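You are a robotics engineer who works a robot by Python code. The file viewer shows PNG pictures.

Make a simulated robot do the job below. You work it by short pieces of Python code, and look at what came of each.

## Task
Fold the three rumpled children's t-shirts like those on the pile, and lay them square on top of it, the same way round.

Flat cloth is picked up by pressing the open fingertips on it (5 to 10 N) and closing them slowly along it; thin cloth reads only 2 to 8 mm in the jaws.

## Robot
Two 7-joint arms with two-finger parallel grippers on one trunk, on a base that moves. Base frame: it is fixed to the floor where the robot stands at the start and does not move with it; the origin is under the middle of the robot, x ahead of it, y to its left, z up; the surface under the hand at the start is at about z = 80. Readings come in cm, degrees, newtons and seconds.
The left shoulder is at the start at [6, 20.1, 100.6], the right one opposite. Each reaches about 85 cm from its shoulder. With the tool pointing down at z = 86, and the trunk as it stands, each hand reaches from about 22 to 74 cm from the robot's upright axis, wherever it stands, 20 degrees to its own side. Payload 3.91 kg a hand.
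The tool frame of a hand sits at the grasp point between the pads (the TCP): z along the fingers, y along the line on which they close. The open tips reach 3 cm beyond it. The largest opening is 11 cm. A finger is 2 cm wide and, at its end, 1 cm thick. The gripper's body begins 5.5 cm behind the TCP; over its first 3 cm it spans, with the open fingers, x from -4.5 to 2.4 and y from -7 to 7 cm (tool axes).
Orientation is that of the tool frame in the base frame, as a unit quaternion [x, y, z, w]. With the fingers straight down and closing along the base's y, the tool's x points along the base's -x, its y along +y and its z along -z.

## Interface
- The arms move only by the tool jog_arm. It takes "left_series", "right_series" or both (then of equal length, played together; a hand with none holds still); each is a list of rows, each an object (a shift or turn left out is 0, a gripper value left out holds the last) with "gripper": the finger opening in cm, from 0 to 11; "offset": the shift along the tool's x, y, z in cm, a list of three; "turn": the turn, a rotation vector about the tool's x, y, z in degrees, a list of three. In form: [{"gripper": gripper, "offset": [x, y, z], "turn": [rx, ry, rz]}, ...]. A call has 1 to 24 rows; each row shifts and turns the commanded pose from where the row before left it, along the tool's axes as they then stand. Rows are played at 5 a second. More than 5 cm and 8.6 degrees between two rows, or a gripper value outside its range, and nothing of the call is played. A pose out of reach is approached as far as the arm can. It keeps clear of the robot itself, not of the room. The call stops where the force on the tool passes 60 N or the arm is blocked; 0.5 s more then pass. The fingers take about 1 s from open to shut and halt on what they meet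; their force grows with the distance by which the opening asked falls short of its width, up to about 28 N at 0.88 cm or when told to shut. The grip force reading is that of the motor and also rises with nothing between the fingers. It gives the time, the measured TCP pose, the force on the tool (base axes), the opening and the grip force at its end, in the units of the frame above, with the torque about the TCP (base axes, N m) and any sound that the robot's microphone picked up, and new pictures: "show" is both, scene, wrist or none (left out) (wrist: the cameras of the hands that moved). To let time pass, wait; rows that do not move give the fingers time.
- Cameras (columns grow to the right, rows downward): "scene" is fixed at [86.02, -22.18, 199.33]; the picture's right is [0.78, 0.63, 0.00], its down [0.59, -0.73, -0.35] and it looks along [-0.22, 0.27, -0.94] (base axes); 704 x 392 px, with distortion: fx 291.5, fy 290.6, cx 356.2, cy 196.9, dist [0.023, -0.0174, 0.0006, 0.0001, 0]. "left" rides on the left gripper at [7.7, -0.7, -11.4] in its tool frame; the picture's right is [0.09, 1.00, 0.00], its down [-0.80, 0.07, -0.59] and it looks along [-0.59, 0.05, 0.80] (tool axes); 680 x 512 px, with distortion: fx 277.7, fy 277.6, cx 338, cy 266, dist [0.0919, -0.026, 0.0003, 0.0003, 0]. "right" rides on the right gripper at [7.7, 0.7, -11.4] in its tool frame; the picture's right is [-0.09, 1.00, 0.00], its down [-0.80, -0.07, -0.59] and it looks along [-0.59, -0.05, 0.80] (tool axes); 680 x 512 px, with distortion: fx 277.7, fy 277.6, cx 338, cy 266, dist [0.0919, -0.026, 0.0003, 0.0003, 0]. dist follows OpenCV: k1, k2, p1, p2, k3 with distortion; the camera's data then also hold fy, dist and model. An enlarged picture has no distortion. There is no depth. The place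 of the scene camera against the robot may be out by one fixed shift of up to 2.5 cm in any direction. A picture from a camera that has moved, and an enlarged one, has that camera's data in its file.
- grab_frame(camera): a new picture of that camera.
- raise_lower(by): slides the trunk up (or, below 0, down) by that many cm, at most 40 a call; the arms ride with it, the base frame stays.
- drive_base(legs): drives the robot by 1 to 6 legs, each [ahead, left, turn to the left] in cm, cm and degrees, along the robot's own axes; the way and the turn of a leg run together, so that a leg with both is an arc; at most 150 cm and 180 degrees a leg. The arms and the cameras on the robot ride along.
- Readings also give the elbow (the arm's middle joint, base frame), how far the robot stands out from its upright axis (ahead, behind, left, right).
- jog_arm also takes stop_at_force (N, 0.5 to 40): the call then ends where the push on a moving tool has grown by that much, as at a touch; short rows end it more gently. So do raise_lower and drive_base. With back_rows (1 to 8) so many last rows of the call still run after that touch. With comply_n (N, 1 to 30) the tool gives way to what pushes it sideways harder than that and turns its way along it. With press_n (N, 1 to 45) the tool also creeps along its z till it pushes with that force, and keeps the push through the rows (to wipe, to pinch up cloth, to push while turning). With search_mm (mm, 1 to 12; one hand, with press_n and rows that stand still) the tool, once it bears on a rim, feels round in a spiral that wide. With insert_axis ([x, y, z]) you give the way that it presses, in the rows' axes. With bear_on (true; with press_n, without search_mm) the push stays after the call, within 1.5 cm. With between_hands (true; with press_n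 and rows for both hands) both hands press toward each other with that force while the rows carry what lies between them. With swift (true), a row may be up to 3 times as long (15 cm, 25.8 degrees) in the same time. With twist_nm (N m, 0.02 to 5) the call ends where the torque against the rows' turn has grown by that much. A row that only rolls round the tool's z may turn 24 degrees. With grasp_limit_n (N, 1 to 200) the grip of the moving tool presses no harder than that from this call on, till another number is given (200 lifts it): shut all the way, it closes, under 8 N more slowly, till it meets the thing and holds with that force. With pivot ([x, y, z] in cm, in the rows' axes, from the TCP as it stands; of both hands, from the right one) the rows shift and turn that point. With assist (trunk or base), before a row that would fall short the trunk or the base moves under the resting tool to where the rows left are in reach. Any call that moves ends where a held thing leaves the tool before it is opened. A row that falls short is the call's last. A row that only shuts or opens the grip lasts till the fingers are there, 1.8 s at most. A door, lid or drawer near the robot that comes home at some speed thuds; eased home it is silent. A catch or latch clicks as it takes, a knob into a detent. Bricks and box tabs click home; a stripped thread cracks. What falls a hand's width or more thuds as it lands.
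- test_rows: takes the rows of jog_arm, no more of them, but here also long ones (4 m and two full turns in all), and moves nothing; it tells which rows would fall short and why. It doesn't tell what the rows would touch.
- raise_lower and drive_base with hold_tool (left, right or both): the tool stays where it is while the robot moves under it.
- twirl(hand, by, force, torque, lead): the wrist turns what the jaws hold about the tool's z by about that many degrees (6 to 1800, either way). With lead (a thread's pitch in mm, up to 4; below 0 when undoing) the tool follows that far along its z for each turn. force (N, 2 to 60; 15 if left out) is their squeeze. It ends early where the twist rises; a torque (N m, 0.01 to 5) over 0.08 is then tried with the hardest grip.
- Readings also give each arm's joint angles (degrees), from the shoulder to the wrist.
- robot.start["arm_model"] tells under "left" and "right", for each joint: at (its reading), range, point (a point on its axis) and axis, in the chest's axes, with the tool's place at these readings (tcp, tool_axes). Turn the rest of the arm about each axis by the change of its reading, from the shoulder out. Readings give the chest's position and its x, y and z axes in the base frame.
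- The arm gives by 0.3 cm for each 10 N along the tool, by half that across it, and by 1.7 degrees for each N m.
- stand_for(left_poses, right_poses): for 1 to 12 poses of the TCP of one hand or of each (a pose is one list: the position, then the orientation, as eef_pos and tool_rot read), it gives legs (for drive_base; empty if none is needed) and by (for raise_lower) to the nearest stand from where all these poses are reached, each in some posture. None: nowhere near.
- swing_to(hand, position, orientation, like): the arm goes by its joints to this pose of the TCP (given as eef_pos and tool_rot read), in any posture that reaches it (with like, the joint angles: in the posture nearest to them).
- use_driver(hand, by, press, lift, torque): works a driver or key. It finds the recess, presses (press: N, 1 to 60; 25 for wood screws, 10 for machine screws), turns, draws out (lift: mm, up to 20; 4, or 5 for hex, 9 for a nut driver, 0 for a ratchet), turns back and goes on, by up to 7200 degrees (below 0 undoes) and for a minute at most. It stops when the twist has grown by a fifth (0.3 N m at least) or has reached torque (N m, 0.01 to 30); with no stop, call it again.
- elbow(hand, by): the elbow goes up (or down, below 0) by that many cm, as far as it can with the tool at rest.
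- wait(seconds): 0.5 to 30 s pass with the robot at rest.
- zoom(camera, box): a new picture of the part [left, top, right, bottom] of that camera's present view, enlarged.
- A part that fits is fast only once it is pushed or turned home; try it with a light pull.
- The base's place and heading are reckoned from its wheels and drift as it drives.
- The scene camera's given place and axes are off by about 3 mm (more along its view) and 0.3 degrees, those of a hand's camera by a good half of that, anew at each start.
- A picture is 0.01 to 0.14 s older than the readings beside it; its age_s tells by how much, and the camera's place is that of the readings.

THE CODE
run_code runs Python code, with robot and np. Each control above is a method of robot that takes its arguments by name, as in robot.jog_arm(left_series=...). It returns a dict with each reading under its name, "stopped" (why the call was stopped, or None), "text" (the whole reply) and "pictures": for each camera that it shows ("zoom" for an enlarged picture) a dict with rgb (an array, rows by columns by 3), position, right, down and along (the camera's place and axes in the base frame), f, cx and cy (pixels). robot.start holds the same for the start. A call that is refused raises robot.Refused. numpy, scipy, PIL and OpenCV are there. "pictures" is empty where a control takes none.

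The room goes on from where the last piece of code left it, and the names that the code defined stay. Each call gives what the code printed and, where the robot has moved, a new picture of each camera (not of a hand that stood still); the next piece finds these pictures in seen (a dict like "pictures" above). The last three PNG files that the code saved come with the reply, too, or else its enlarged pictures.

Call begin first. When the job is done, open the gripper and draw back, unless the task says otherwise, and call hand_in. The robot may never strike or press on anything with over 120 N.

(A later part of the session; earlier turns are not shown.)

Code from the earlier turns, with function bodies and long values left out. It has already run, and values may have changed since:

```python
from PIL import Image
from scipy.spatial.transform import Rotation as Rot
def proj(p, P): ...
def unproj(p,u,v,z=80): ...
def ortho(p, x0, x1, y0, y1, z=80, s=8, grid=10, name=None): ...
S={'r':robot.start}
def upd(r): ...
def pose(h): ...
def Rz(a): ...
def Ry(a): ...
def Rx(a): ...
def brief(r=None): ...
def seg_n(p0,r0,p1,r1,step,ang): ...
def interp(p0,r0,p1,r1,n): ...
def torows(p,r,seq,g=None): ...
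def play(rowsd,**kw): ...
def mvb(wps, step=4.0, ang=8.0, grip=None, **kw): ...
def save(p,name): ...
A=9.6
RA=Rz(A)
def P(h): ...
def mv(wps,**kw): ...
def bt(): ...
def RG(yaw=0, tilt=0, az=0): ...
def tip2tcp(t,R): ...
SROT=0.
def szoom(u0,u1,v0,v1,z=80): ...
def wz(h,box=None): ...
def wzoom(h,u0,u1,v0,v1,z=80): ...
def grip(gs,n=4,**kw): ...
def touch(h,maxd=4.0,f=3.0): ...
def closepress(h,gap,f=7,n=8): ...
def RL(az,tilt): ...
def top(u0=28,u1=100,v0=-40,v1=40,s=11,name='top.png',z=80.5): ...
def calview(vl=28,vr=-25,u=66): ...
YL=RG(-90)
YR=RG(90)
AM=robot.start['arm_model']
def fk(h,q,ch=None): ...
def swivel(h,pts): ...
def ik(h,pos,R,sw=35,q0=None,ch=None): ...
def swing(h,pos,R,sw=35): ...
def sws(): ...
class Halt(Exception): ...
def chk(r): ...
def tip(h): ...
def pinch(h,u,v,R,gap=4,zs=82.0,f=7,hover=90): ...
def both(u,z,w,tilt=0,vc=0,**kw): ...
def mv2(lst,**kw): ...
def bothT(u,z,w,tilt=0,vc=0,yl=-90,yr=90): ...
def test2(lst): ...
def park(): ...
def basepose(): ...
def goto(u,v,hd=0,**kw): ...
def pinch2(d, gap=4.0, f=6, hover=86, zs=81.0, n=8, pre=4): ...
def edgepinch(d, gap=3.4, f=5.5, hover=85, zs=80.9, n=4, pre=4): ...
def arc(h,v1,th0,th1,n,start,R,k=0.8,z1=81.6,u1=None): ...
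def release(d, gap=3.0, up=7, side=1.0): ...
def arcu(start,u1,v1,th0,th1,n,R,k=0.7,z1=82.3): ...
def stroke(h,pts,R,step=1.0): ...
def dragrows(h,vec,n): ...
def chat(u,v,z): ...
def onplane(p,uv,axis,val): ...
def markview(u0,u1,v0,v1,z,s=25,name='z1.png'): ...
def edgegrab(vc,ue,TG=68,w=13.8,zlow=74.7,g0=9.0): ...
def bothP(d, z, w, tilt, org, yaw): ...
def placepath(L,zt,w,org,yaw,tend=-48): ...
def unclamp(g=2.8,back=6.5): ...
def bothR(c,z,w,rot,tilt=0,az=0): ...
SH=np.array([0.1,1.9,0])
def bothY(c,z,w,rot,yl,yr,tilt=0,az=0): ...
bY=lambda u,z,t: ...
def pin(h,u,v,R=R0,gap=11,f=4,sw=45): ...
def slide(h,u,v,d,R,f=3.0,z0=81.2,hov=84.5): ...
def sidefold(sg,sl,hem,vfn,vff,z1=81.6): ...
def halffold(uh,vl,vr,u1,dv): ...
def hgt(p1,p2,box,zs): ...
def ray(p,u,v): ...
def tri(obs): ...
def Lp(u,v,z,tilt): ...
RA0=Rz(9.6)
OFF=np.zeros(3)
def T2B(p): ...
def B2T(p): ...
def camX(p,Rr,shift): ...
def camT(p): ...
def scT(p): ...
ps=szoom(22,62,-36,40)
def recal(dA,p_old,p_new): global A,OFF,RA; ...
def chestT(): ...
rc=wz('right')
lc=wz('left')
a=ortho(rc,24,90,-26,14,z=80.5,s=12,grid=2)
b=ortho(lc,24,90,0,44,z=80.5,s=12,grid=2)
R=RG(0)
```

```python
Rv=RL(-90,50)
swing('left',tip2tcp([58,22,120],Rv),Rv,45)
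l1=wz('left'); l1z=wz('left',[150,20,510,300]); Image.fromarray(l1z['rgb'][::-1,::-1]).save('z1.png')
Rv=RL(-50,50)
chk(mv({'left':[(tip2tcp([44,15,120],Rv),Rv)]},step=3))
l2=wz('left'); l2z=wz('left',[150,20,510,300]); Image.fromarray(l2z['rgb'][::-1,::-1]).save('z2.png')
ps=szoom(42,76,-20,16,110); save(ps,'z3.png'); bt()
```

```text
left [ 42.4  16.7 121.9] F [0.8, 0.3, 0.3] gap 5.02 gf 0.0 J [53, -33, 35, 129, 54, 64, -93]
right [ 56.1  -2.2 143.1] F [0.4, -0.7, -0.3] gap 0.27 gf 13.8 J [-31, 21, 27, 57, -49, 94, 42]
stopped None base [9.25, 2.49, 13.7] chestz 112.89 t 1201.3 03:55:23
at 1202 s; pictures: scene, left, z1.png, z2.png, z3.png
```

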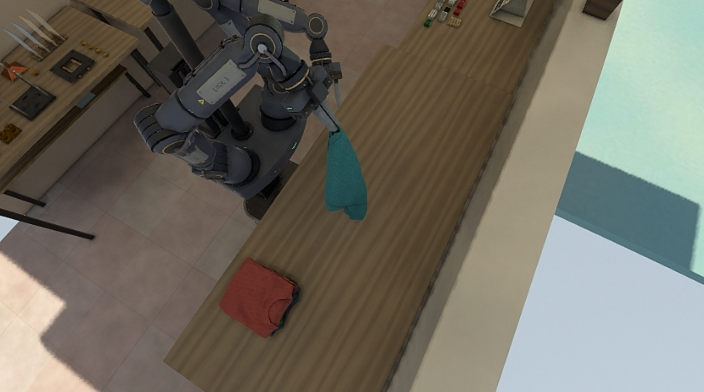

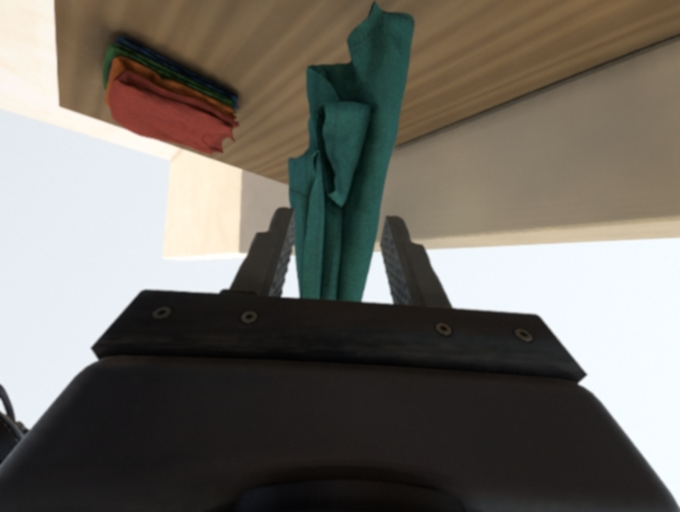

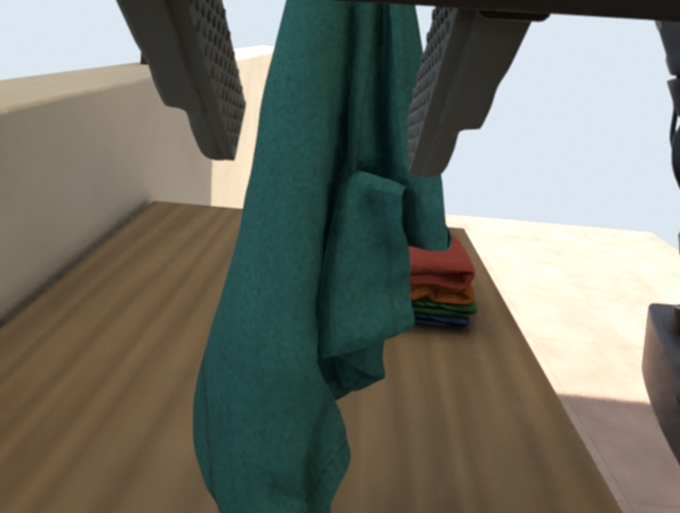

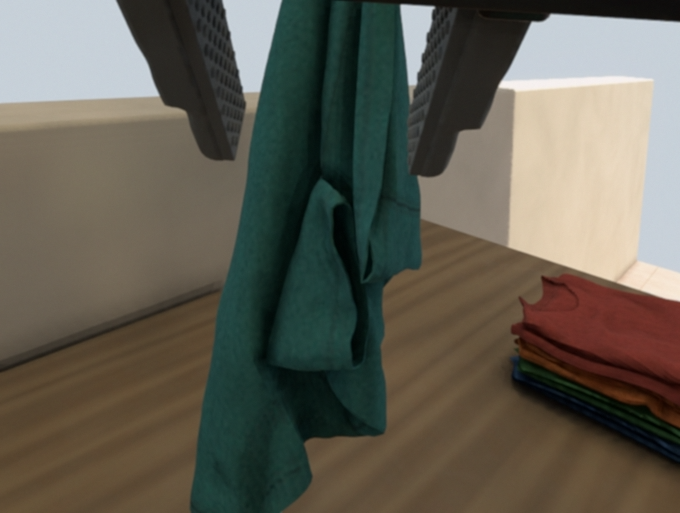

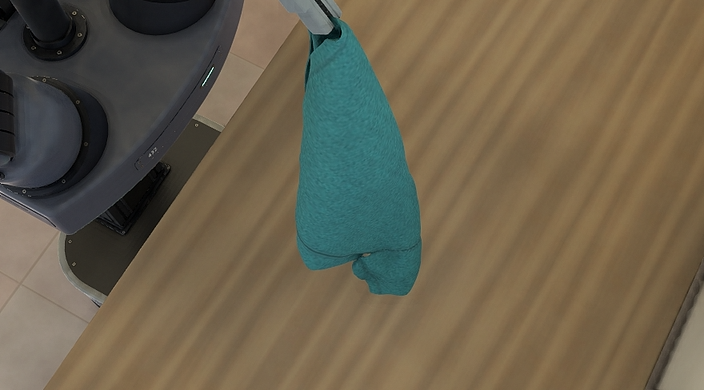

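```python
def fl(u,v): return 679-u,511-v
print('corner',tri([(l1z,*fl(413,326)),(l2z,*fl(363,367))]))
print('top',tri([(l1z,*fl(404,187)),(l2z,*fl(338,200))]))
print('inner',tri([(l1z,*fl(322,358)),(l2z,*fl(269,365))]))
print('right flap',tri([(l1z,*fl(448,248)),(l2z,*fl(420,267))]))
Rv=RL(-25,50)
chk(mv({'left':[(tip2tcp([41,7,118],Rv),Rv)]},step=3,grip=10))
l3=wz('left'); l3z=wz('left',[150,20,510,300]); Image.fromarray(np.clip(l3z['rgb'][::-1,::-1]*1.6,0,255).astype(np.uint8)).save('z2.png')
```

```text
corner (array([ 51.86,   1.52, 103.17]), [array([0.3, 1.9]), array([ 0.4, -2.2])])
top (array([ 53.42,   3.  , 113.39]), [array([0.1, 1.2]), array([ 0.3, -1.4])])
inner (array([ 58.  ,   3.54, 101.31]), [array([0., 0.]), array([ 0.1, -0. ])])
right flap (array([ 49.64,  -0.36, 108.94]), [array([ 1.1, 11.2]), array([  2.4, -13.4])])
at 1204 s; pictures: scene, left, z2.png
```

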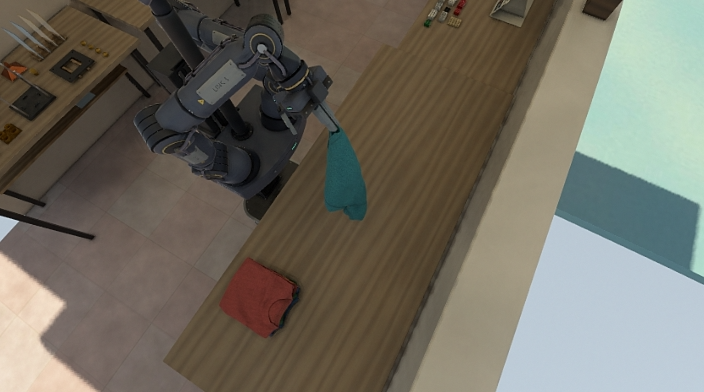

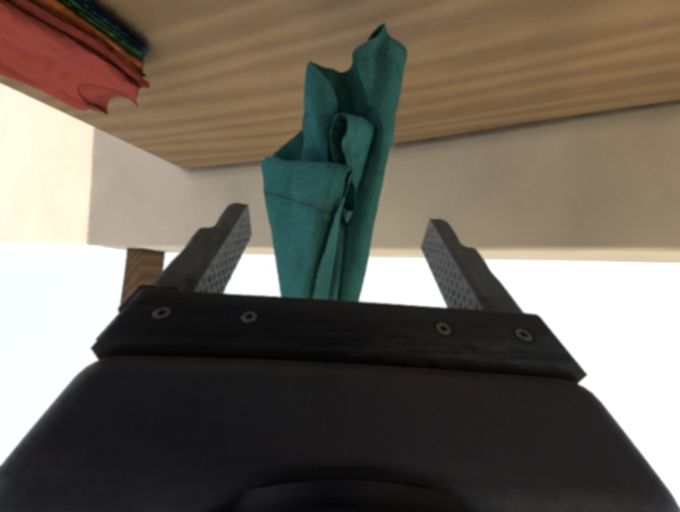

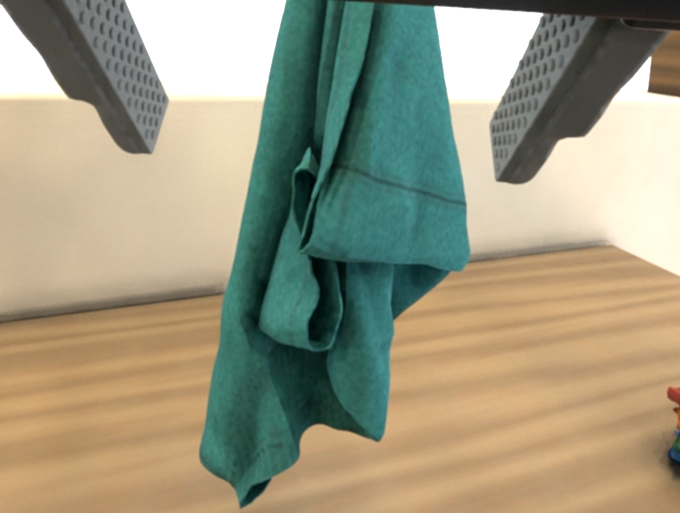

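```python
print('C',tri([(l3z,*fl(302,250)),(l2z,*fl(365,284))]))
print('seam hem',tri([(l3z,*fl(335,168)),(l2z,*fl(380,197))]))
print('seam far',tri([(l3z,*fl(465,205)),(l2z,*fl(419,210))]))
print('fold far',tri([(l3z,*fl(466,269)),(l2z,*fl(420,267))]))
print('cuff low',tri([(l3z,*fl(325,350)),(l2z,*fl(360,367))]))
print('cuff top',tri([(l3z,*fl(310,150)),(l2z,*fl(322,179))]))
Rv=RL(-25,55)
chk(mv({'left':[(tip2tcp([41,7,136],Rv),Rv)]},step=3,grip=10))
l4z=wz('left',[150,20,510,300]); Image.fromarray(np.clip(l4z['rgb'][::-1,::-1]*1.6,0,255).astype(np.uint8)).save('z2.png'); bt()
```

```text
C (array([ 50.5 ,   3.67, 109.77]), [array([ 0.5, -2.2]), array([0. , 2.2])])
seam hem (array([ 51.25,   1.79, 113.92]), [array([-0.3,  1.3]), array([ 0.1, -1.2])])
seam far (array([ 56.39, -10.81, 109.24]), [array([-0.,  0.]), array([0., 0.])])
fold far (array([ 56.12, -11.17, 104.5 ]), [array([ 0.1, -1.3]), array([0. , 1.2])])
cuff low (array([ 52.34,   1.16, 102.96]), [array([ 0.1, -0.6]), array([0.1, 0.6])])
cuff top (array([ 56.38,   1.29, 113.66]), [array([-0.4,  1.7]), array([ 0.2, -1.7])])
left [ 38.9   8.1 138.1] F [-0.1, -0.2, 0.3] gap 9.98 gf 0.1 J [42, -54, 42, 108, 43, 66, -32]
right [ 56.1  -2.2 143.1] F [-0.3, 0.4, -1.1] gap 0.27 gf 13.5 J [-31, 21, 27, 57, -49, 94, 41]
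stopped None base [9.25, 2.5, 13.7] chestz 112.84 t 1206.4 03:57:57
at 1207 s; pictures: scene, left, z2.png
```

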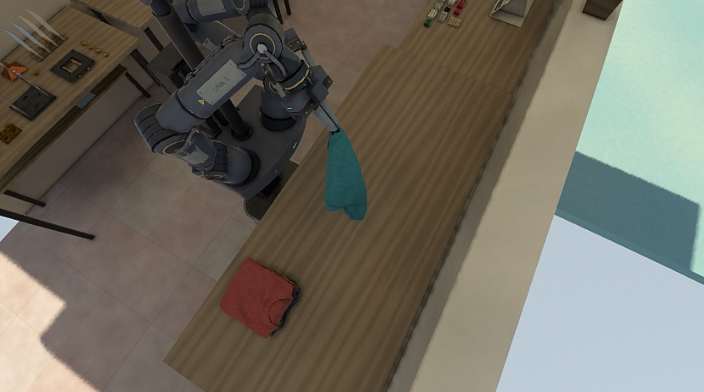

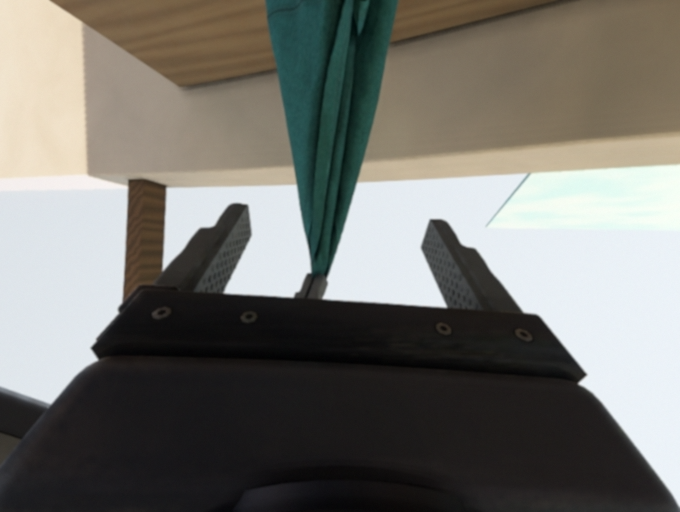

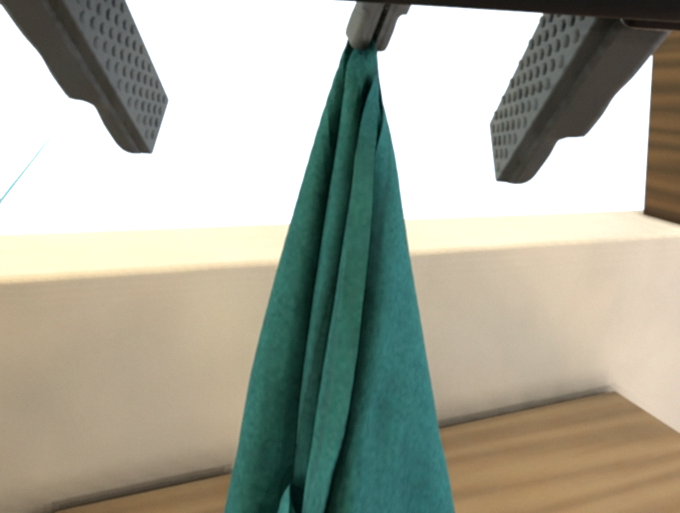

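```python
Rg=RL(-70,68); zg=Rg.apply([0,0,1]); tg=np.array([51.4,0.9,110.8])
for back in (0,10,18):
    c,M=chestT(); ch=(c-np.array([back,0,0]),M)
    for sw in (35,60):
        for d in (0,9):
            q,e=ik('left',tip2tcp(tg-zg*d,Rg),Rg,sw,ch=ch); print(back,sw,d,np.round(q),round(e,2))
print(np.array(AM['left']['range']))
```

```text
0 35 0 [  26.   23.   38.  127.   78.   27. -138.] 0.0
0 35 9 [  69.   13.   69.  129.   56.   41. -120.] 0.0
0 60 0 [ 50.  41.  71. 127.  19.   8. -87.] 0.0
0 60 9 [ 79.  34.  91. 129.  18.  26. -86.] 0.0
10 35 0 [  16.   33.   27.  107.   62.   32. -122.] 0.0
10 35 9 [  34.   23.   36.  110.   51.   42. -114.] 0.0
10 60 0 [ 37.  47.  60. 107.  11.  19. -82.] 0.0
10 60 9 [ 56.  39.  71. 110.  13.  31. -83.] 0.0
18 35 0 [  10.   43.   22.   88.   51.   37. -109.] 0.0
18 35 9 [  22.   33.   26.   92.   46.   46. -106.] 0.0
18 60 0 [ 28.  53.  53.  88.   9.  28. -80.] 0.0
18 60 9 [ 42.  45.  60.  92.  10.  37. -81.] 0.0
[[-129.  129.]
 [ -84.  118.]
 [-147.  147.]
 [   2.  152.]
 [-164.  164.]
 [-115.  115.]
 [-172.  172.]]
at 1207 s; pictures: none, as the robot has not moved
```

```python
chk(mv({'left':[(tip2tcp([42,16,128],RL(-50,55)),RL(-50,55))]},step=3,grip=6))
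goto(2,2,hold_tool='right')
swing('left',tip2tcp(tg-zg*10,Rg),Rg,55)
upd(robot.wait(seconds=1.5))
m1=wz('left',[190,60,490,285]); Image.fromarray(np.clip(m1['rgb'][::-1,::-1]*1.5,0,255).astype(np.uint8)).save('z1.png')
print(fl(*proj(m1,[50.5,3.67,109.77])),fl(*proj(m1,tg))); bt()
```

```text
base [1.6  1.94 0.4 ]
(np.float64(334.9243704953712), np.float64(308.43632669867924)) (np.float64(343.6403183060653), np.float64(268.43759702694604))
left [ 47.2  12.3 115.7] F [0.3, -0.3, 0.2] gap 5.99 gf 0.0 J [60, 33, 71, 114, 23, 32, -92]
right [ 56.2  -2.1 143.1] F [-0.9, -1.2, -0.7] gap 0.27 gf 13.5 J [-31, 34, 24, 38, -52, 95, 32]
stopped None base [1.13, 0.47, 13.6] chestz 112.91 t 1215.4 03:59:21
at 1215 s; pictures: scene, left, z1.png
```

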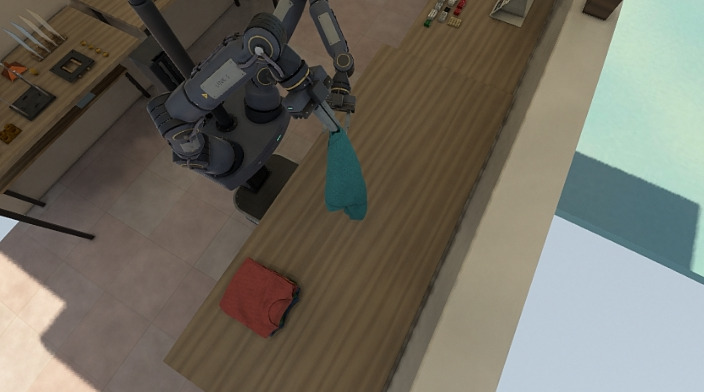

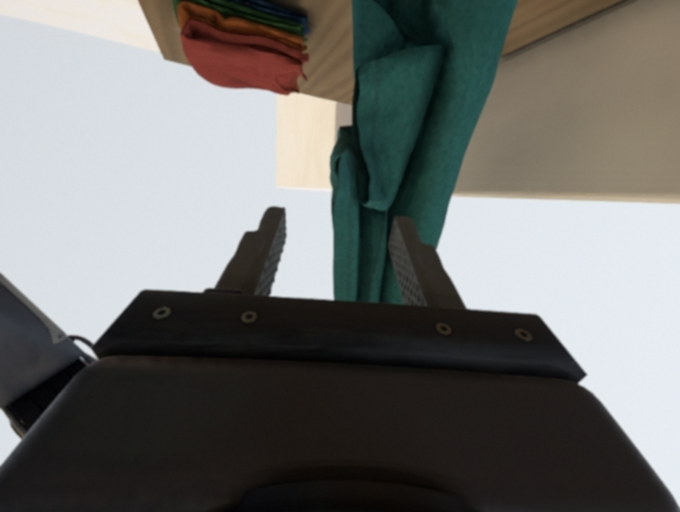

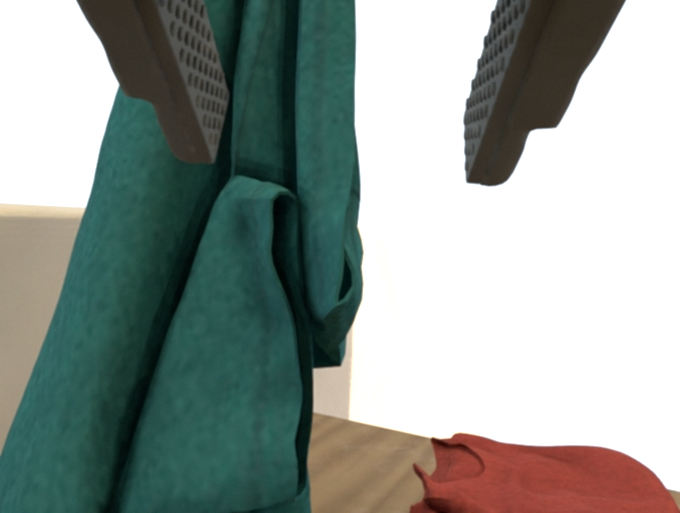

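```python
tg2=tg+0.25*np.array([0.94,0.35,0])+np.array([0,0,-0.2])
chk(mv({'left':[(tip2tcp(tg2-zg*4,Rg),Rg)]},step=1.5,grip=2.8))
a=wz('left',[240,110,440,260])
chk(mv({'left':[(tip2tcp(tg2,Rg),Rg)]},step=0.8))
b=wz('left',[240,110,440,260])
Image.fromarray(np.clip(np.hstack([a['rgb'][::-1,::-1],b['rgb'][::-1,::-1]])*1.6,0,255).astype(np.uint8)).save('z1.png')
grip({'left':0},5); bt()
```

```text
left [ 50.7   3.7 112.1] F [0.1, 0.0, 0.8] gap 0.26 gf 28.2 J [38, 44, 59, 111, 20, 18, -89]
right [ 56.2  -2.1 143.1] F [-0.6, -0.5, 0.1] gap 0.27 gf 13.0 J [-31, 34, 24, 38, -52, 95, 32]
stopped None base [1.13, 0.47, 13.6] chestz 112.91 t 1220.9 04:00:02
at 1221 s; pictures: scene, left, z1.png
```

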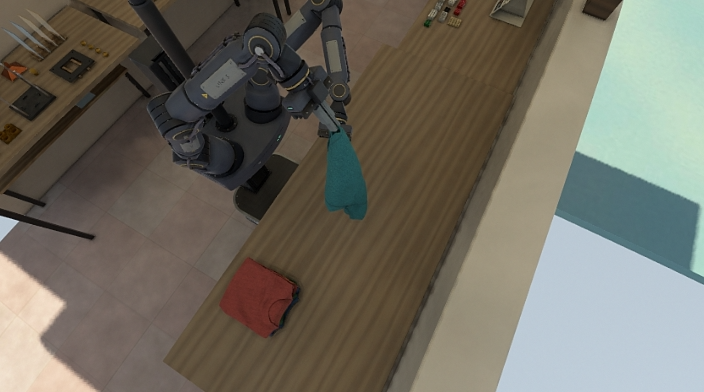

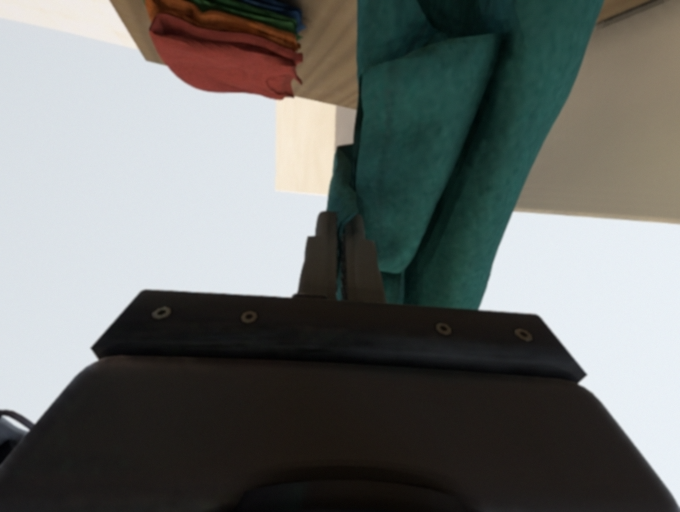

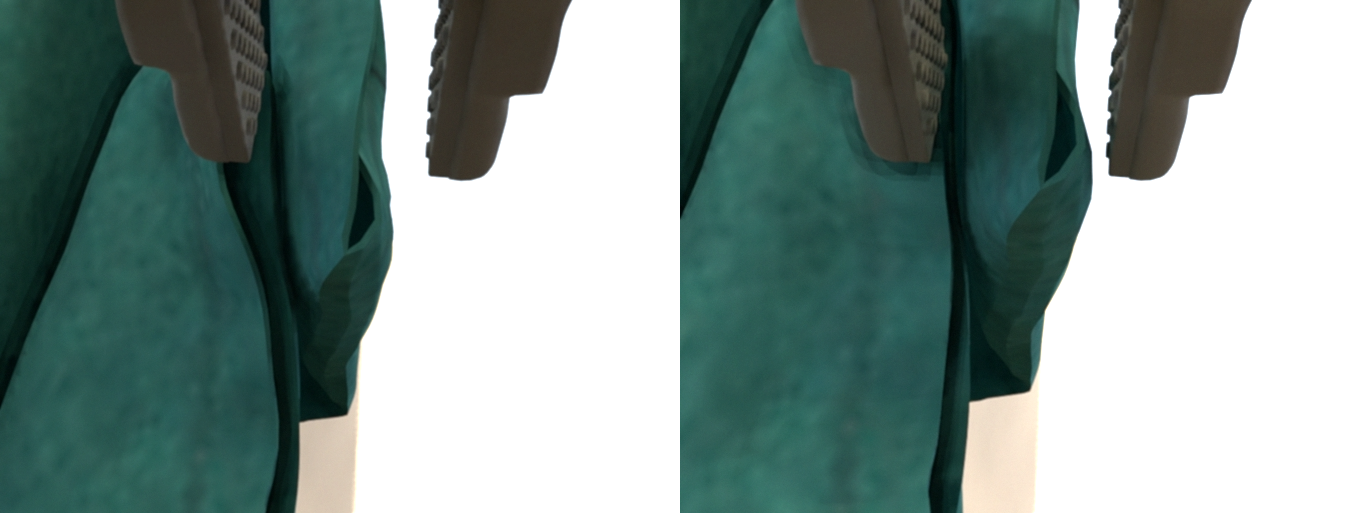

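```python
def wp(tl,Rl,tr,Rr): return {'left':(tip2tcp(tl,Rl),Rl),'right':(tip2tcp(tr,Rr),Rr)}
path=[wp([49,8,114],Rg,[57,-3,139],RG(10,35)),
      wp([49,13,122],RL(-75,50),[55,-7,138],RG(35,32)),
      wp([51,15,131],Slerp([0,1],Rot.concatenate([RL(-75,50),RG(-90,25)]))(0.55) if 'Slerp' in globals() else RL(-85,25),[53,-11,137],RG(65,28)),
      wp([52,15.5,137],RG(-90,25),[52,-13,137],RG(90,25))]
print(test2(path))
chk(mv2(path[:1],step=1.5)); 
save(wz('left'),'z1.png')
chk(mv2(path[1:],step=2,ang=6)); bt()
upd(robot.wait(seconds=1.5))
ps=szoom(35,75,-28,34,115); save(ps,'z3.png')
```

```text
every row is in reach
left [ 50.7  15.4 139.6] F [-0.4, -1.3, -0.8] gap 0.26 gf 27.9 J [-6, 22, 46, 57, -48, 99, -58]
right [ 50.8 -13.  139.9] F [-0.3, 1.8, 0.1] gap 0.28 gf 12.7 J [-9, 19, 34, 57, -41, 97, -63]
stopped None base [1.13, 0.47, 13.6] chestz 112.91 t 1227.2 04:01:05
at 1229 s; pictures: scene, right, left, z1.png, z3.png
```

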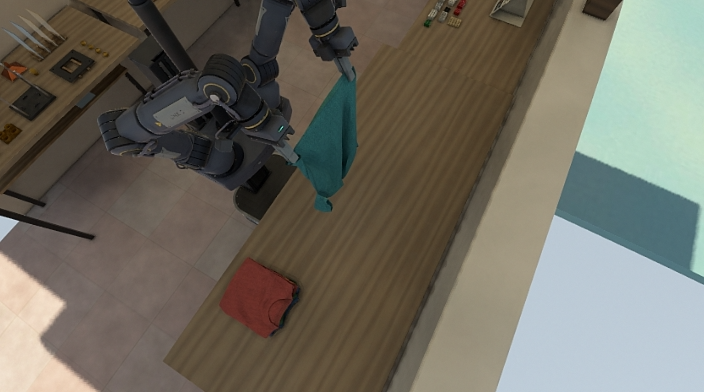

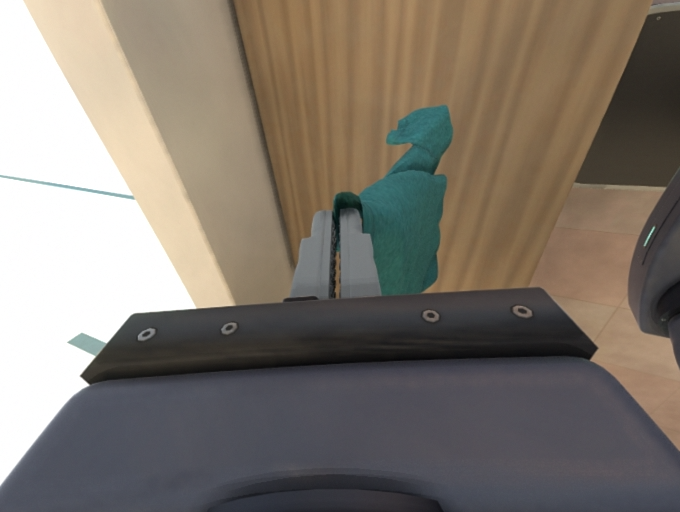

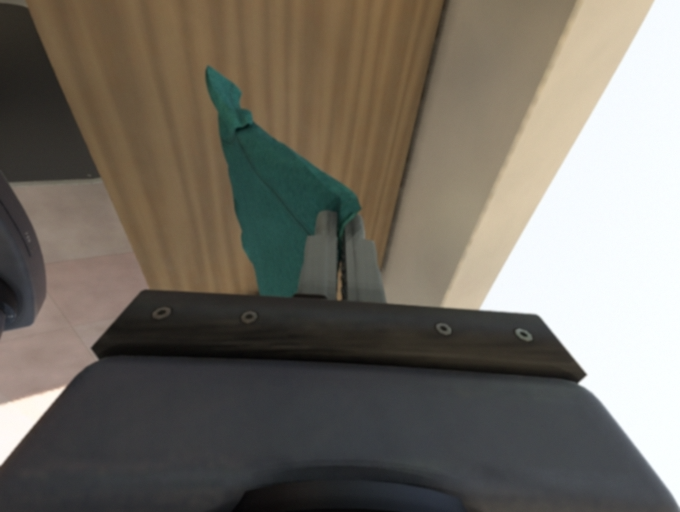

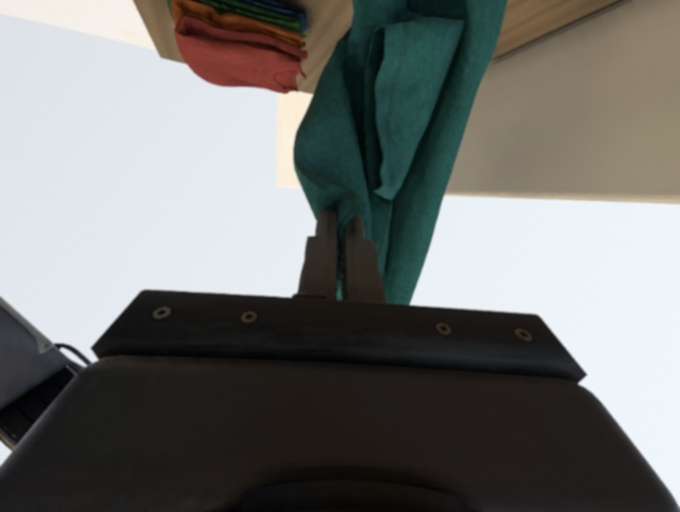

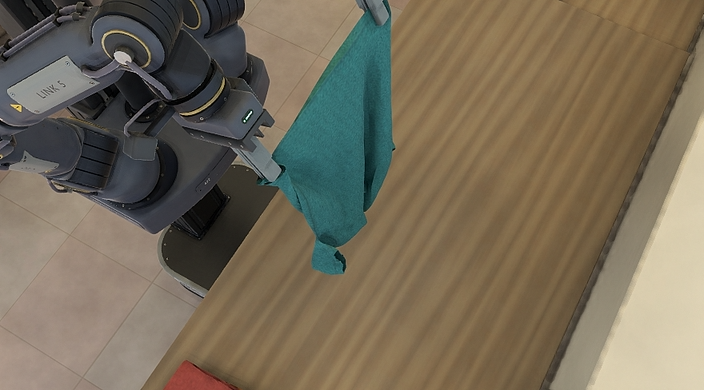

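```python
w=29.0
goto(8,0)
chk(mv2([bothT(46,136,w,15),bothT(38,133,w,5)],step=2)); upd(robot.wait(seconds=1.5))
ps=szoom(25,55,-30,30,95); save(ps,'z3.png')
path=[bothT(36,129,w,5),bothT(42,121,w,8),bothT(56,108,w,16),bothT(72,94,w,28),bothT(86,82.5,w,38)]
print(test2(path))
chk(mv2(path,step=2.5)); bt()
top(28,100,-36,36,11)
```

```text
base [ 8.24 -0.23  0.3 ]
every row is in reach
left [84.  14.6 84.6] F [0.0, -1.9, 0.3] gap 0.25 gf 27.9 J [5, 80, 15, 50, -76, 26, -41]
right [ 83.9 -14.5  84.6] F [-0.7, 1.7, 0.1] gap 0.27 gf 13.3 J [2, 78, 6, 52, -66, 22, -42]
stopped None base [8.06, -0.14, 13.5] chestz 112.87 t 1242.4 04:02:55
at 1243 s; pictures: scene, right, left, z3.png, top.png
```

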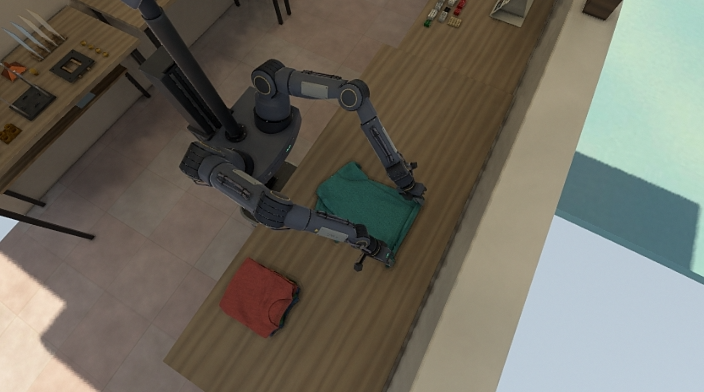

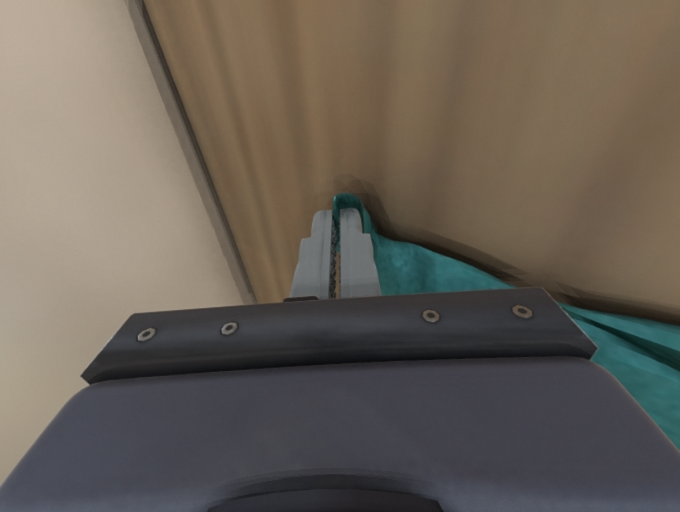

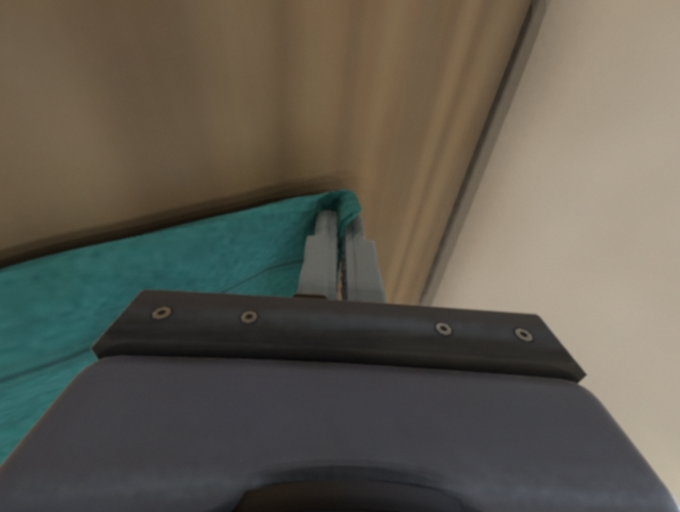

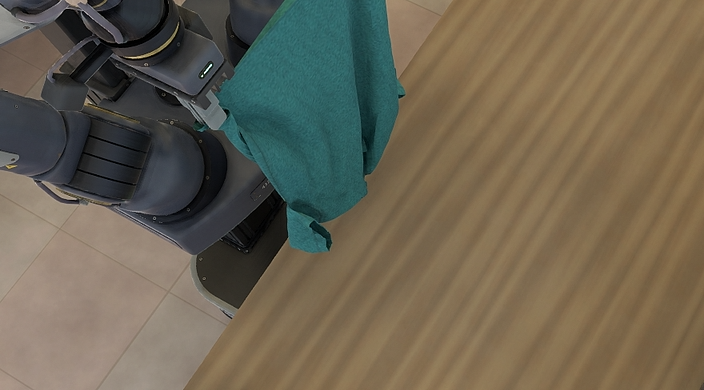

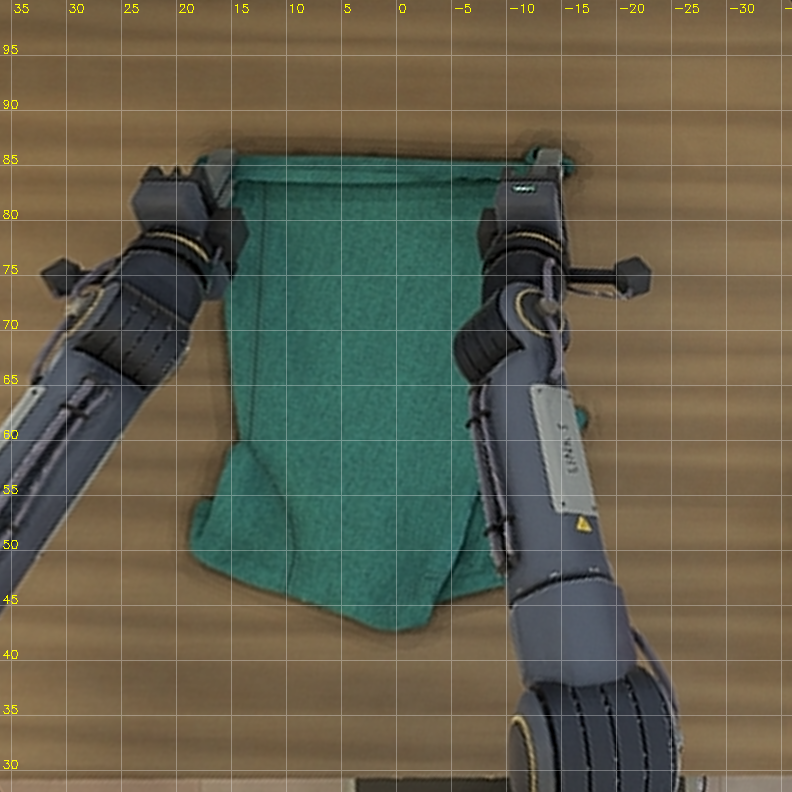

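```python
w=29.3
chk(mv2([bothT(78,100,w,32),bothT(70,120,w,35),bothT(70,134,w,45)],step=3))
goto(14,0)
path=[bothT(88,133,w,62),bothT(91,129,w,63)]
chk(mv2(path,step=2)); upd(robot.wait(seconds=1.5))
save(wz('left'),'z1.png'); 
path=[bothT(89,121,w,55),bothT(72,103,w,35),bothT(52,88,w,10),bothT(42,83,w,0)]
print(test2(path))
chk(mv2(path,step=2.5)); bt()
top(28,100,-36,36,11)
```

```text
base [13.78  0.29  0.4 ]
every row is in reach
  off target left 0.64 0.7
  off target right 0.73 0.2
left [42.4 14.2 85.9] F [1.0, -1.9, -0.3] gap 0.28 gf 27.7 J [4, 49, 13, 137, -95, 30, 11]
right [ 41.7 -15.2  86.3] F [-0.5, 2.3, -0.2] gap 0.27 gf 12.2 J [-8, 45, -2, 139, -96, 18, 13]
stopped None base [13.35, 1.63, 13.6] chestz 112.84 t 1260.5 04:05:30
at 1261 s; pictures: scene, right, left, z1.png, top.png
```

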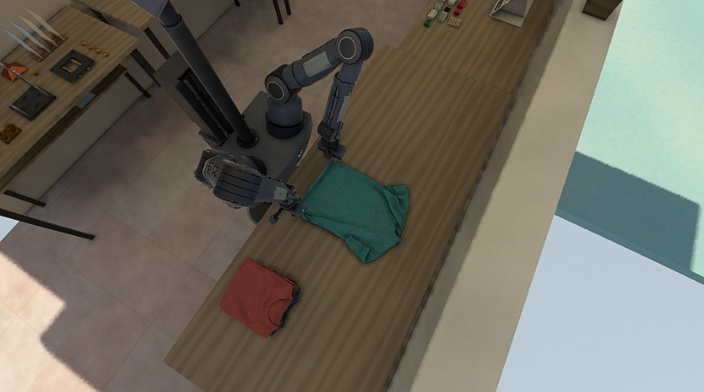

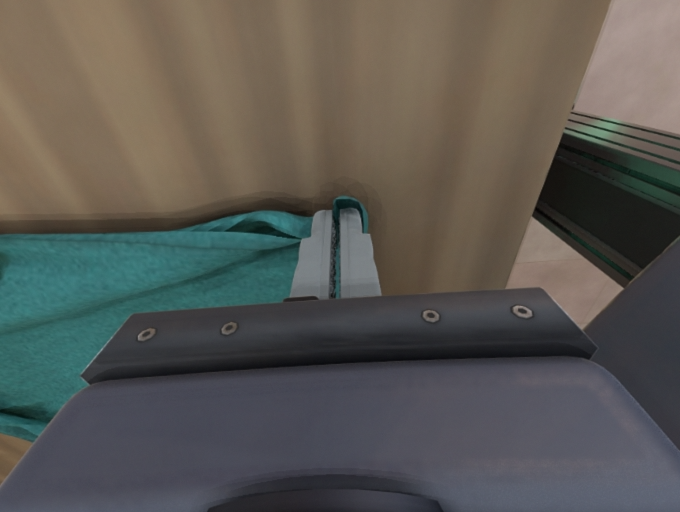

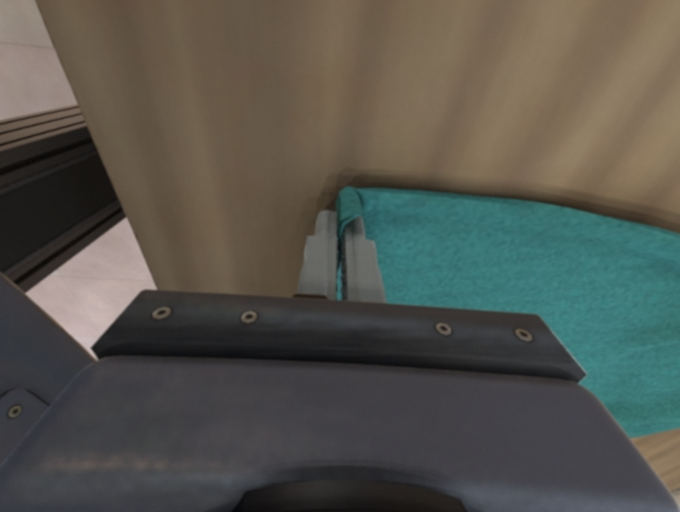

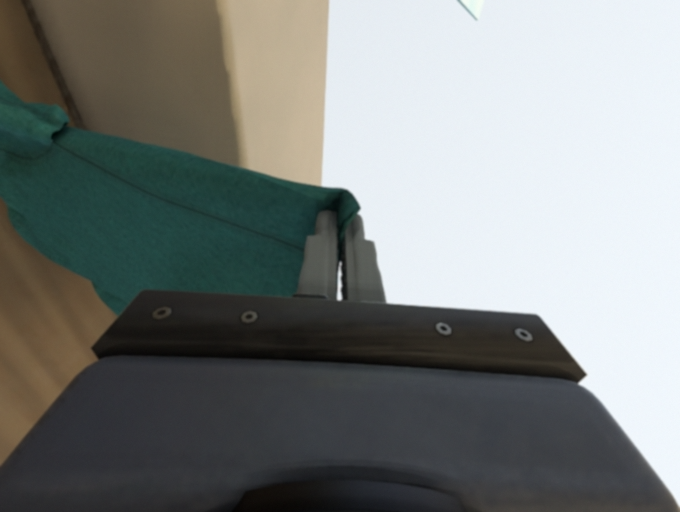

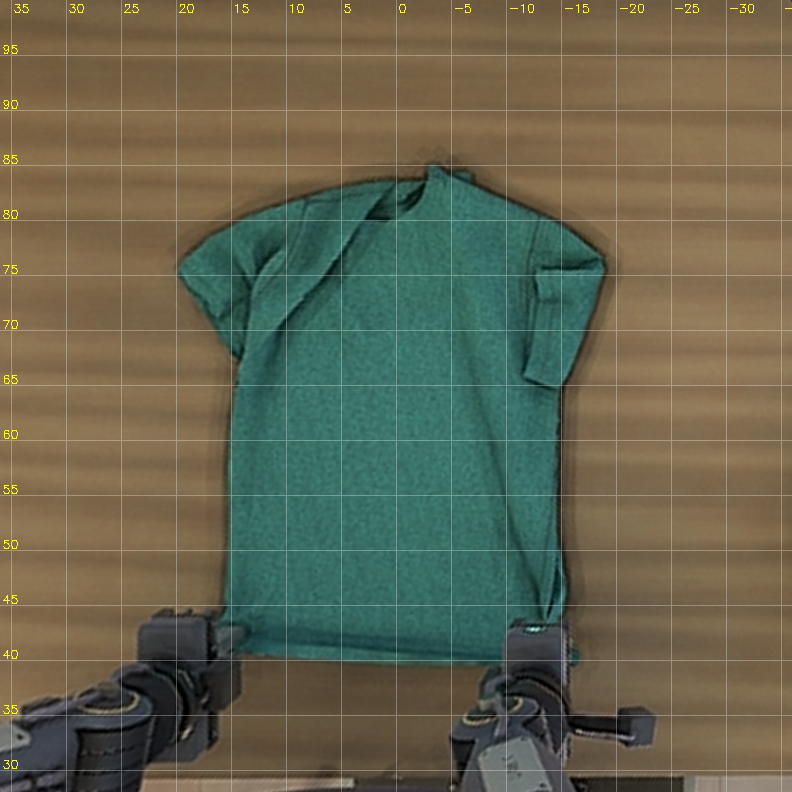

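```python
goto(9,0)
t=tip('left'); print(t)
chk(mv2([bothT(t[0],81.8,w,0,(tip('left')[1]+tip('right')[1])/2)],step=1))
release({'left':(-1,0),'right':(-1,0)})
chk(mv({'left':[(np.array([42,30,104.]),YL)],'right':[(np.array([42,-30,104.]),YR)]},step=3))
top(30,90,-26,26,16)
top(56,86,-24,24,22,name='z1.png',z=81)
```

```text
base [9.64 0.02 0.4 ]
[37.72899464 13.86889762 82.89015009]
at 1268 s; pictures: scene, right, left, top.png, z1.png
```

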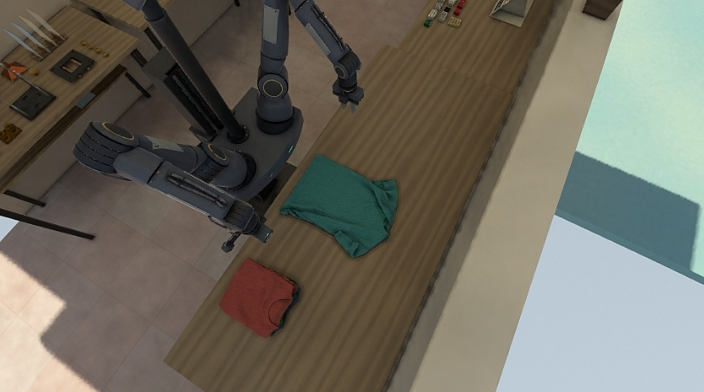

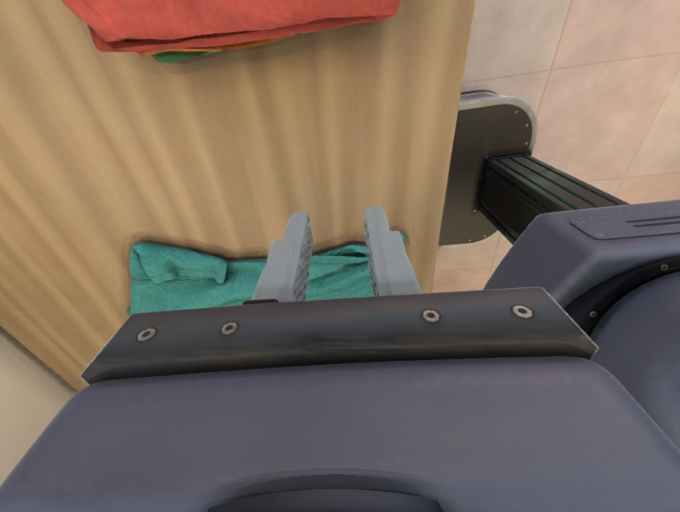

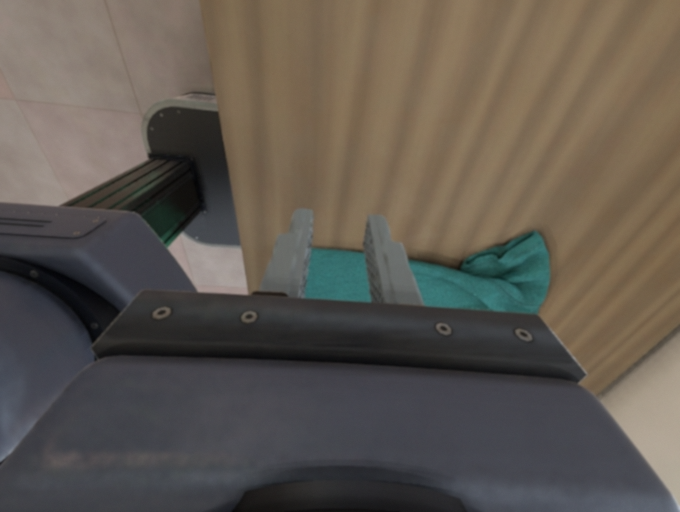

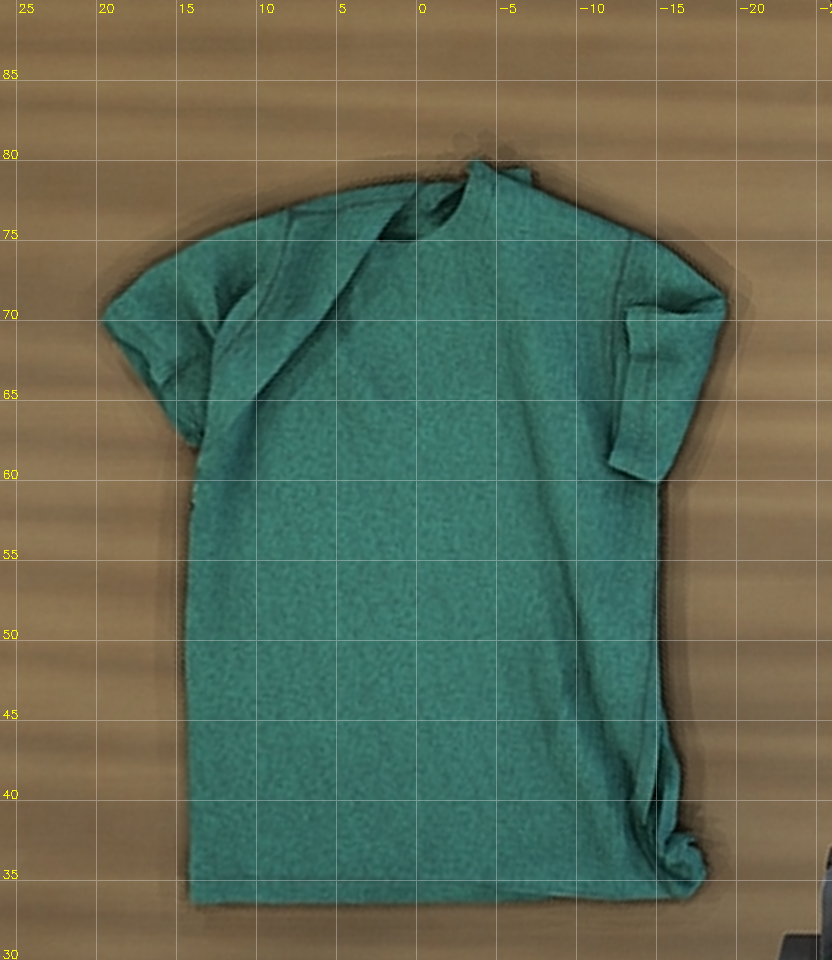

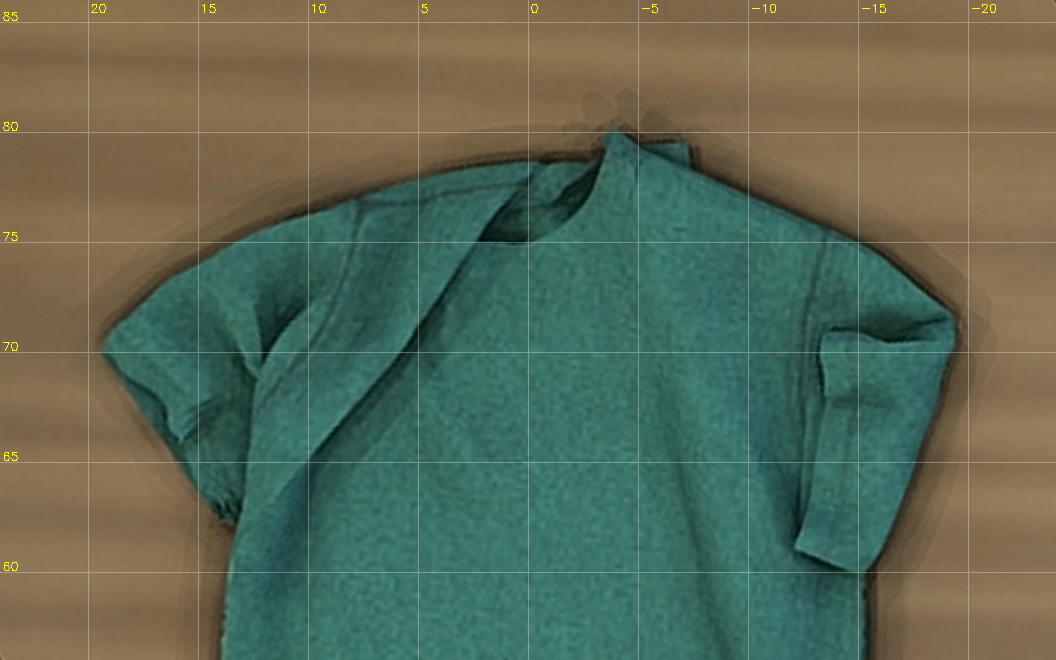

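```python
goto(14,-2)
swing('left',tip2tcp([75,8,92],YL),YL,35); swing('right',tip2tcp([74,-13.4,92],YR),YR,35)
grip({'left':9,'right':9},3)
pl,pr=wz('left'),wz('right')
a=ortho(pl,66,84,-2,18,z=80.6,s=30,grid=2); b=ortho(pr,66,84,-22,-2,z=80.6,s=30,grid=2)
Image.fromarray(np.hstack([a,b])).save('z1.png')
```

```text
base [13.65 -2.11  0.4 ]
at 1278 s; pictures: scene, right, left, z1.png
```

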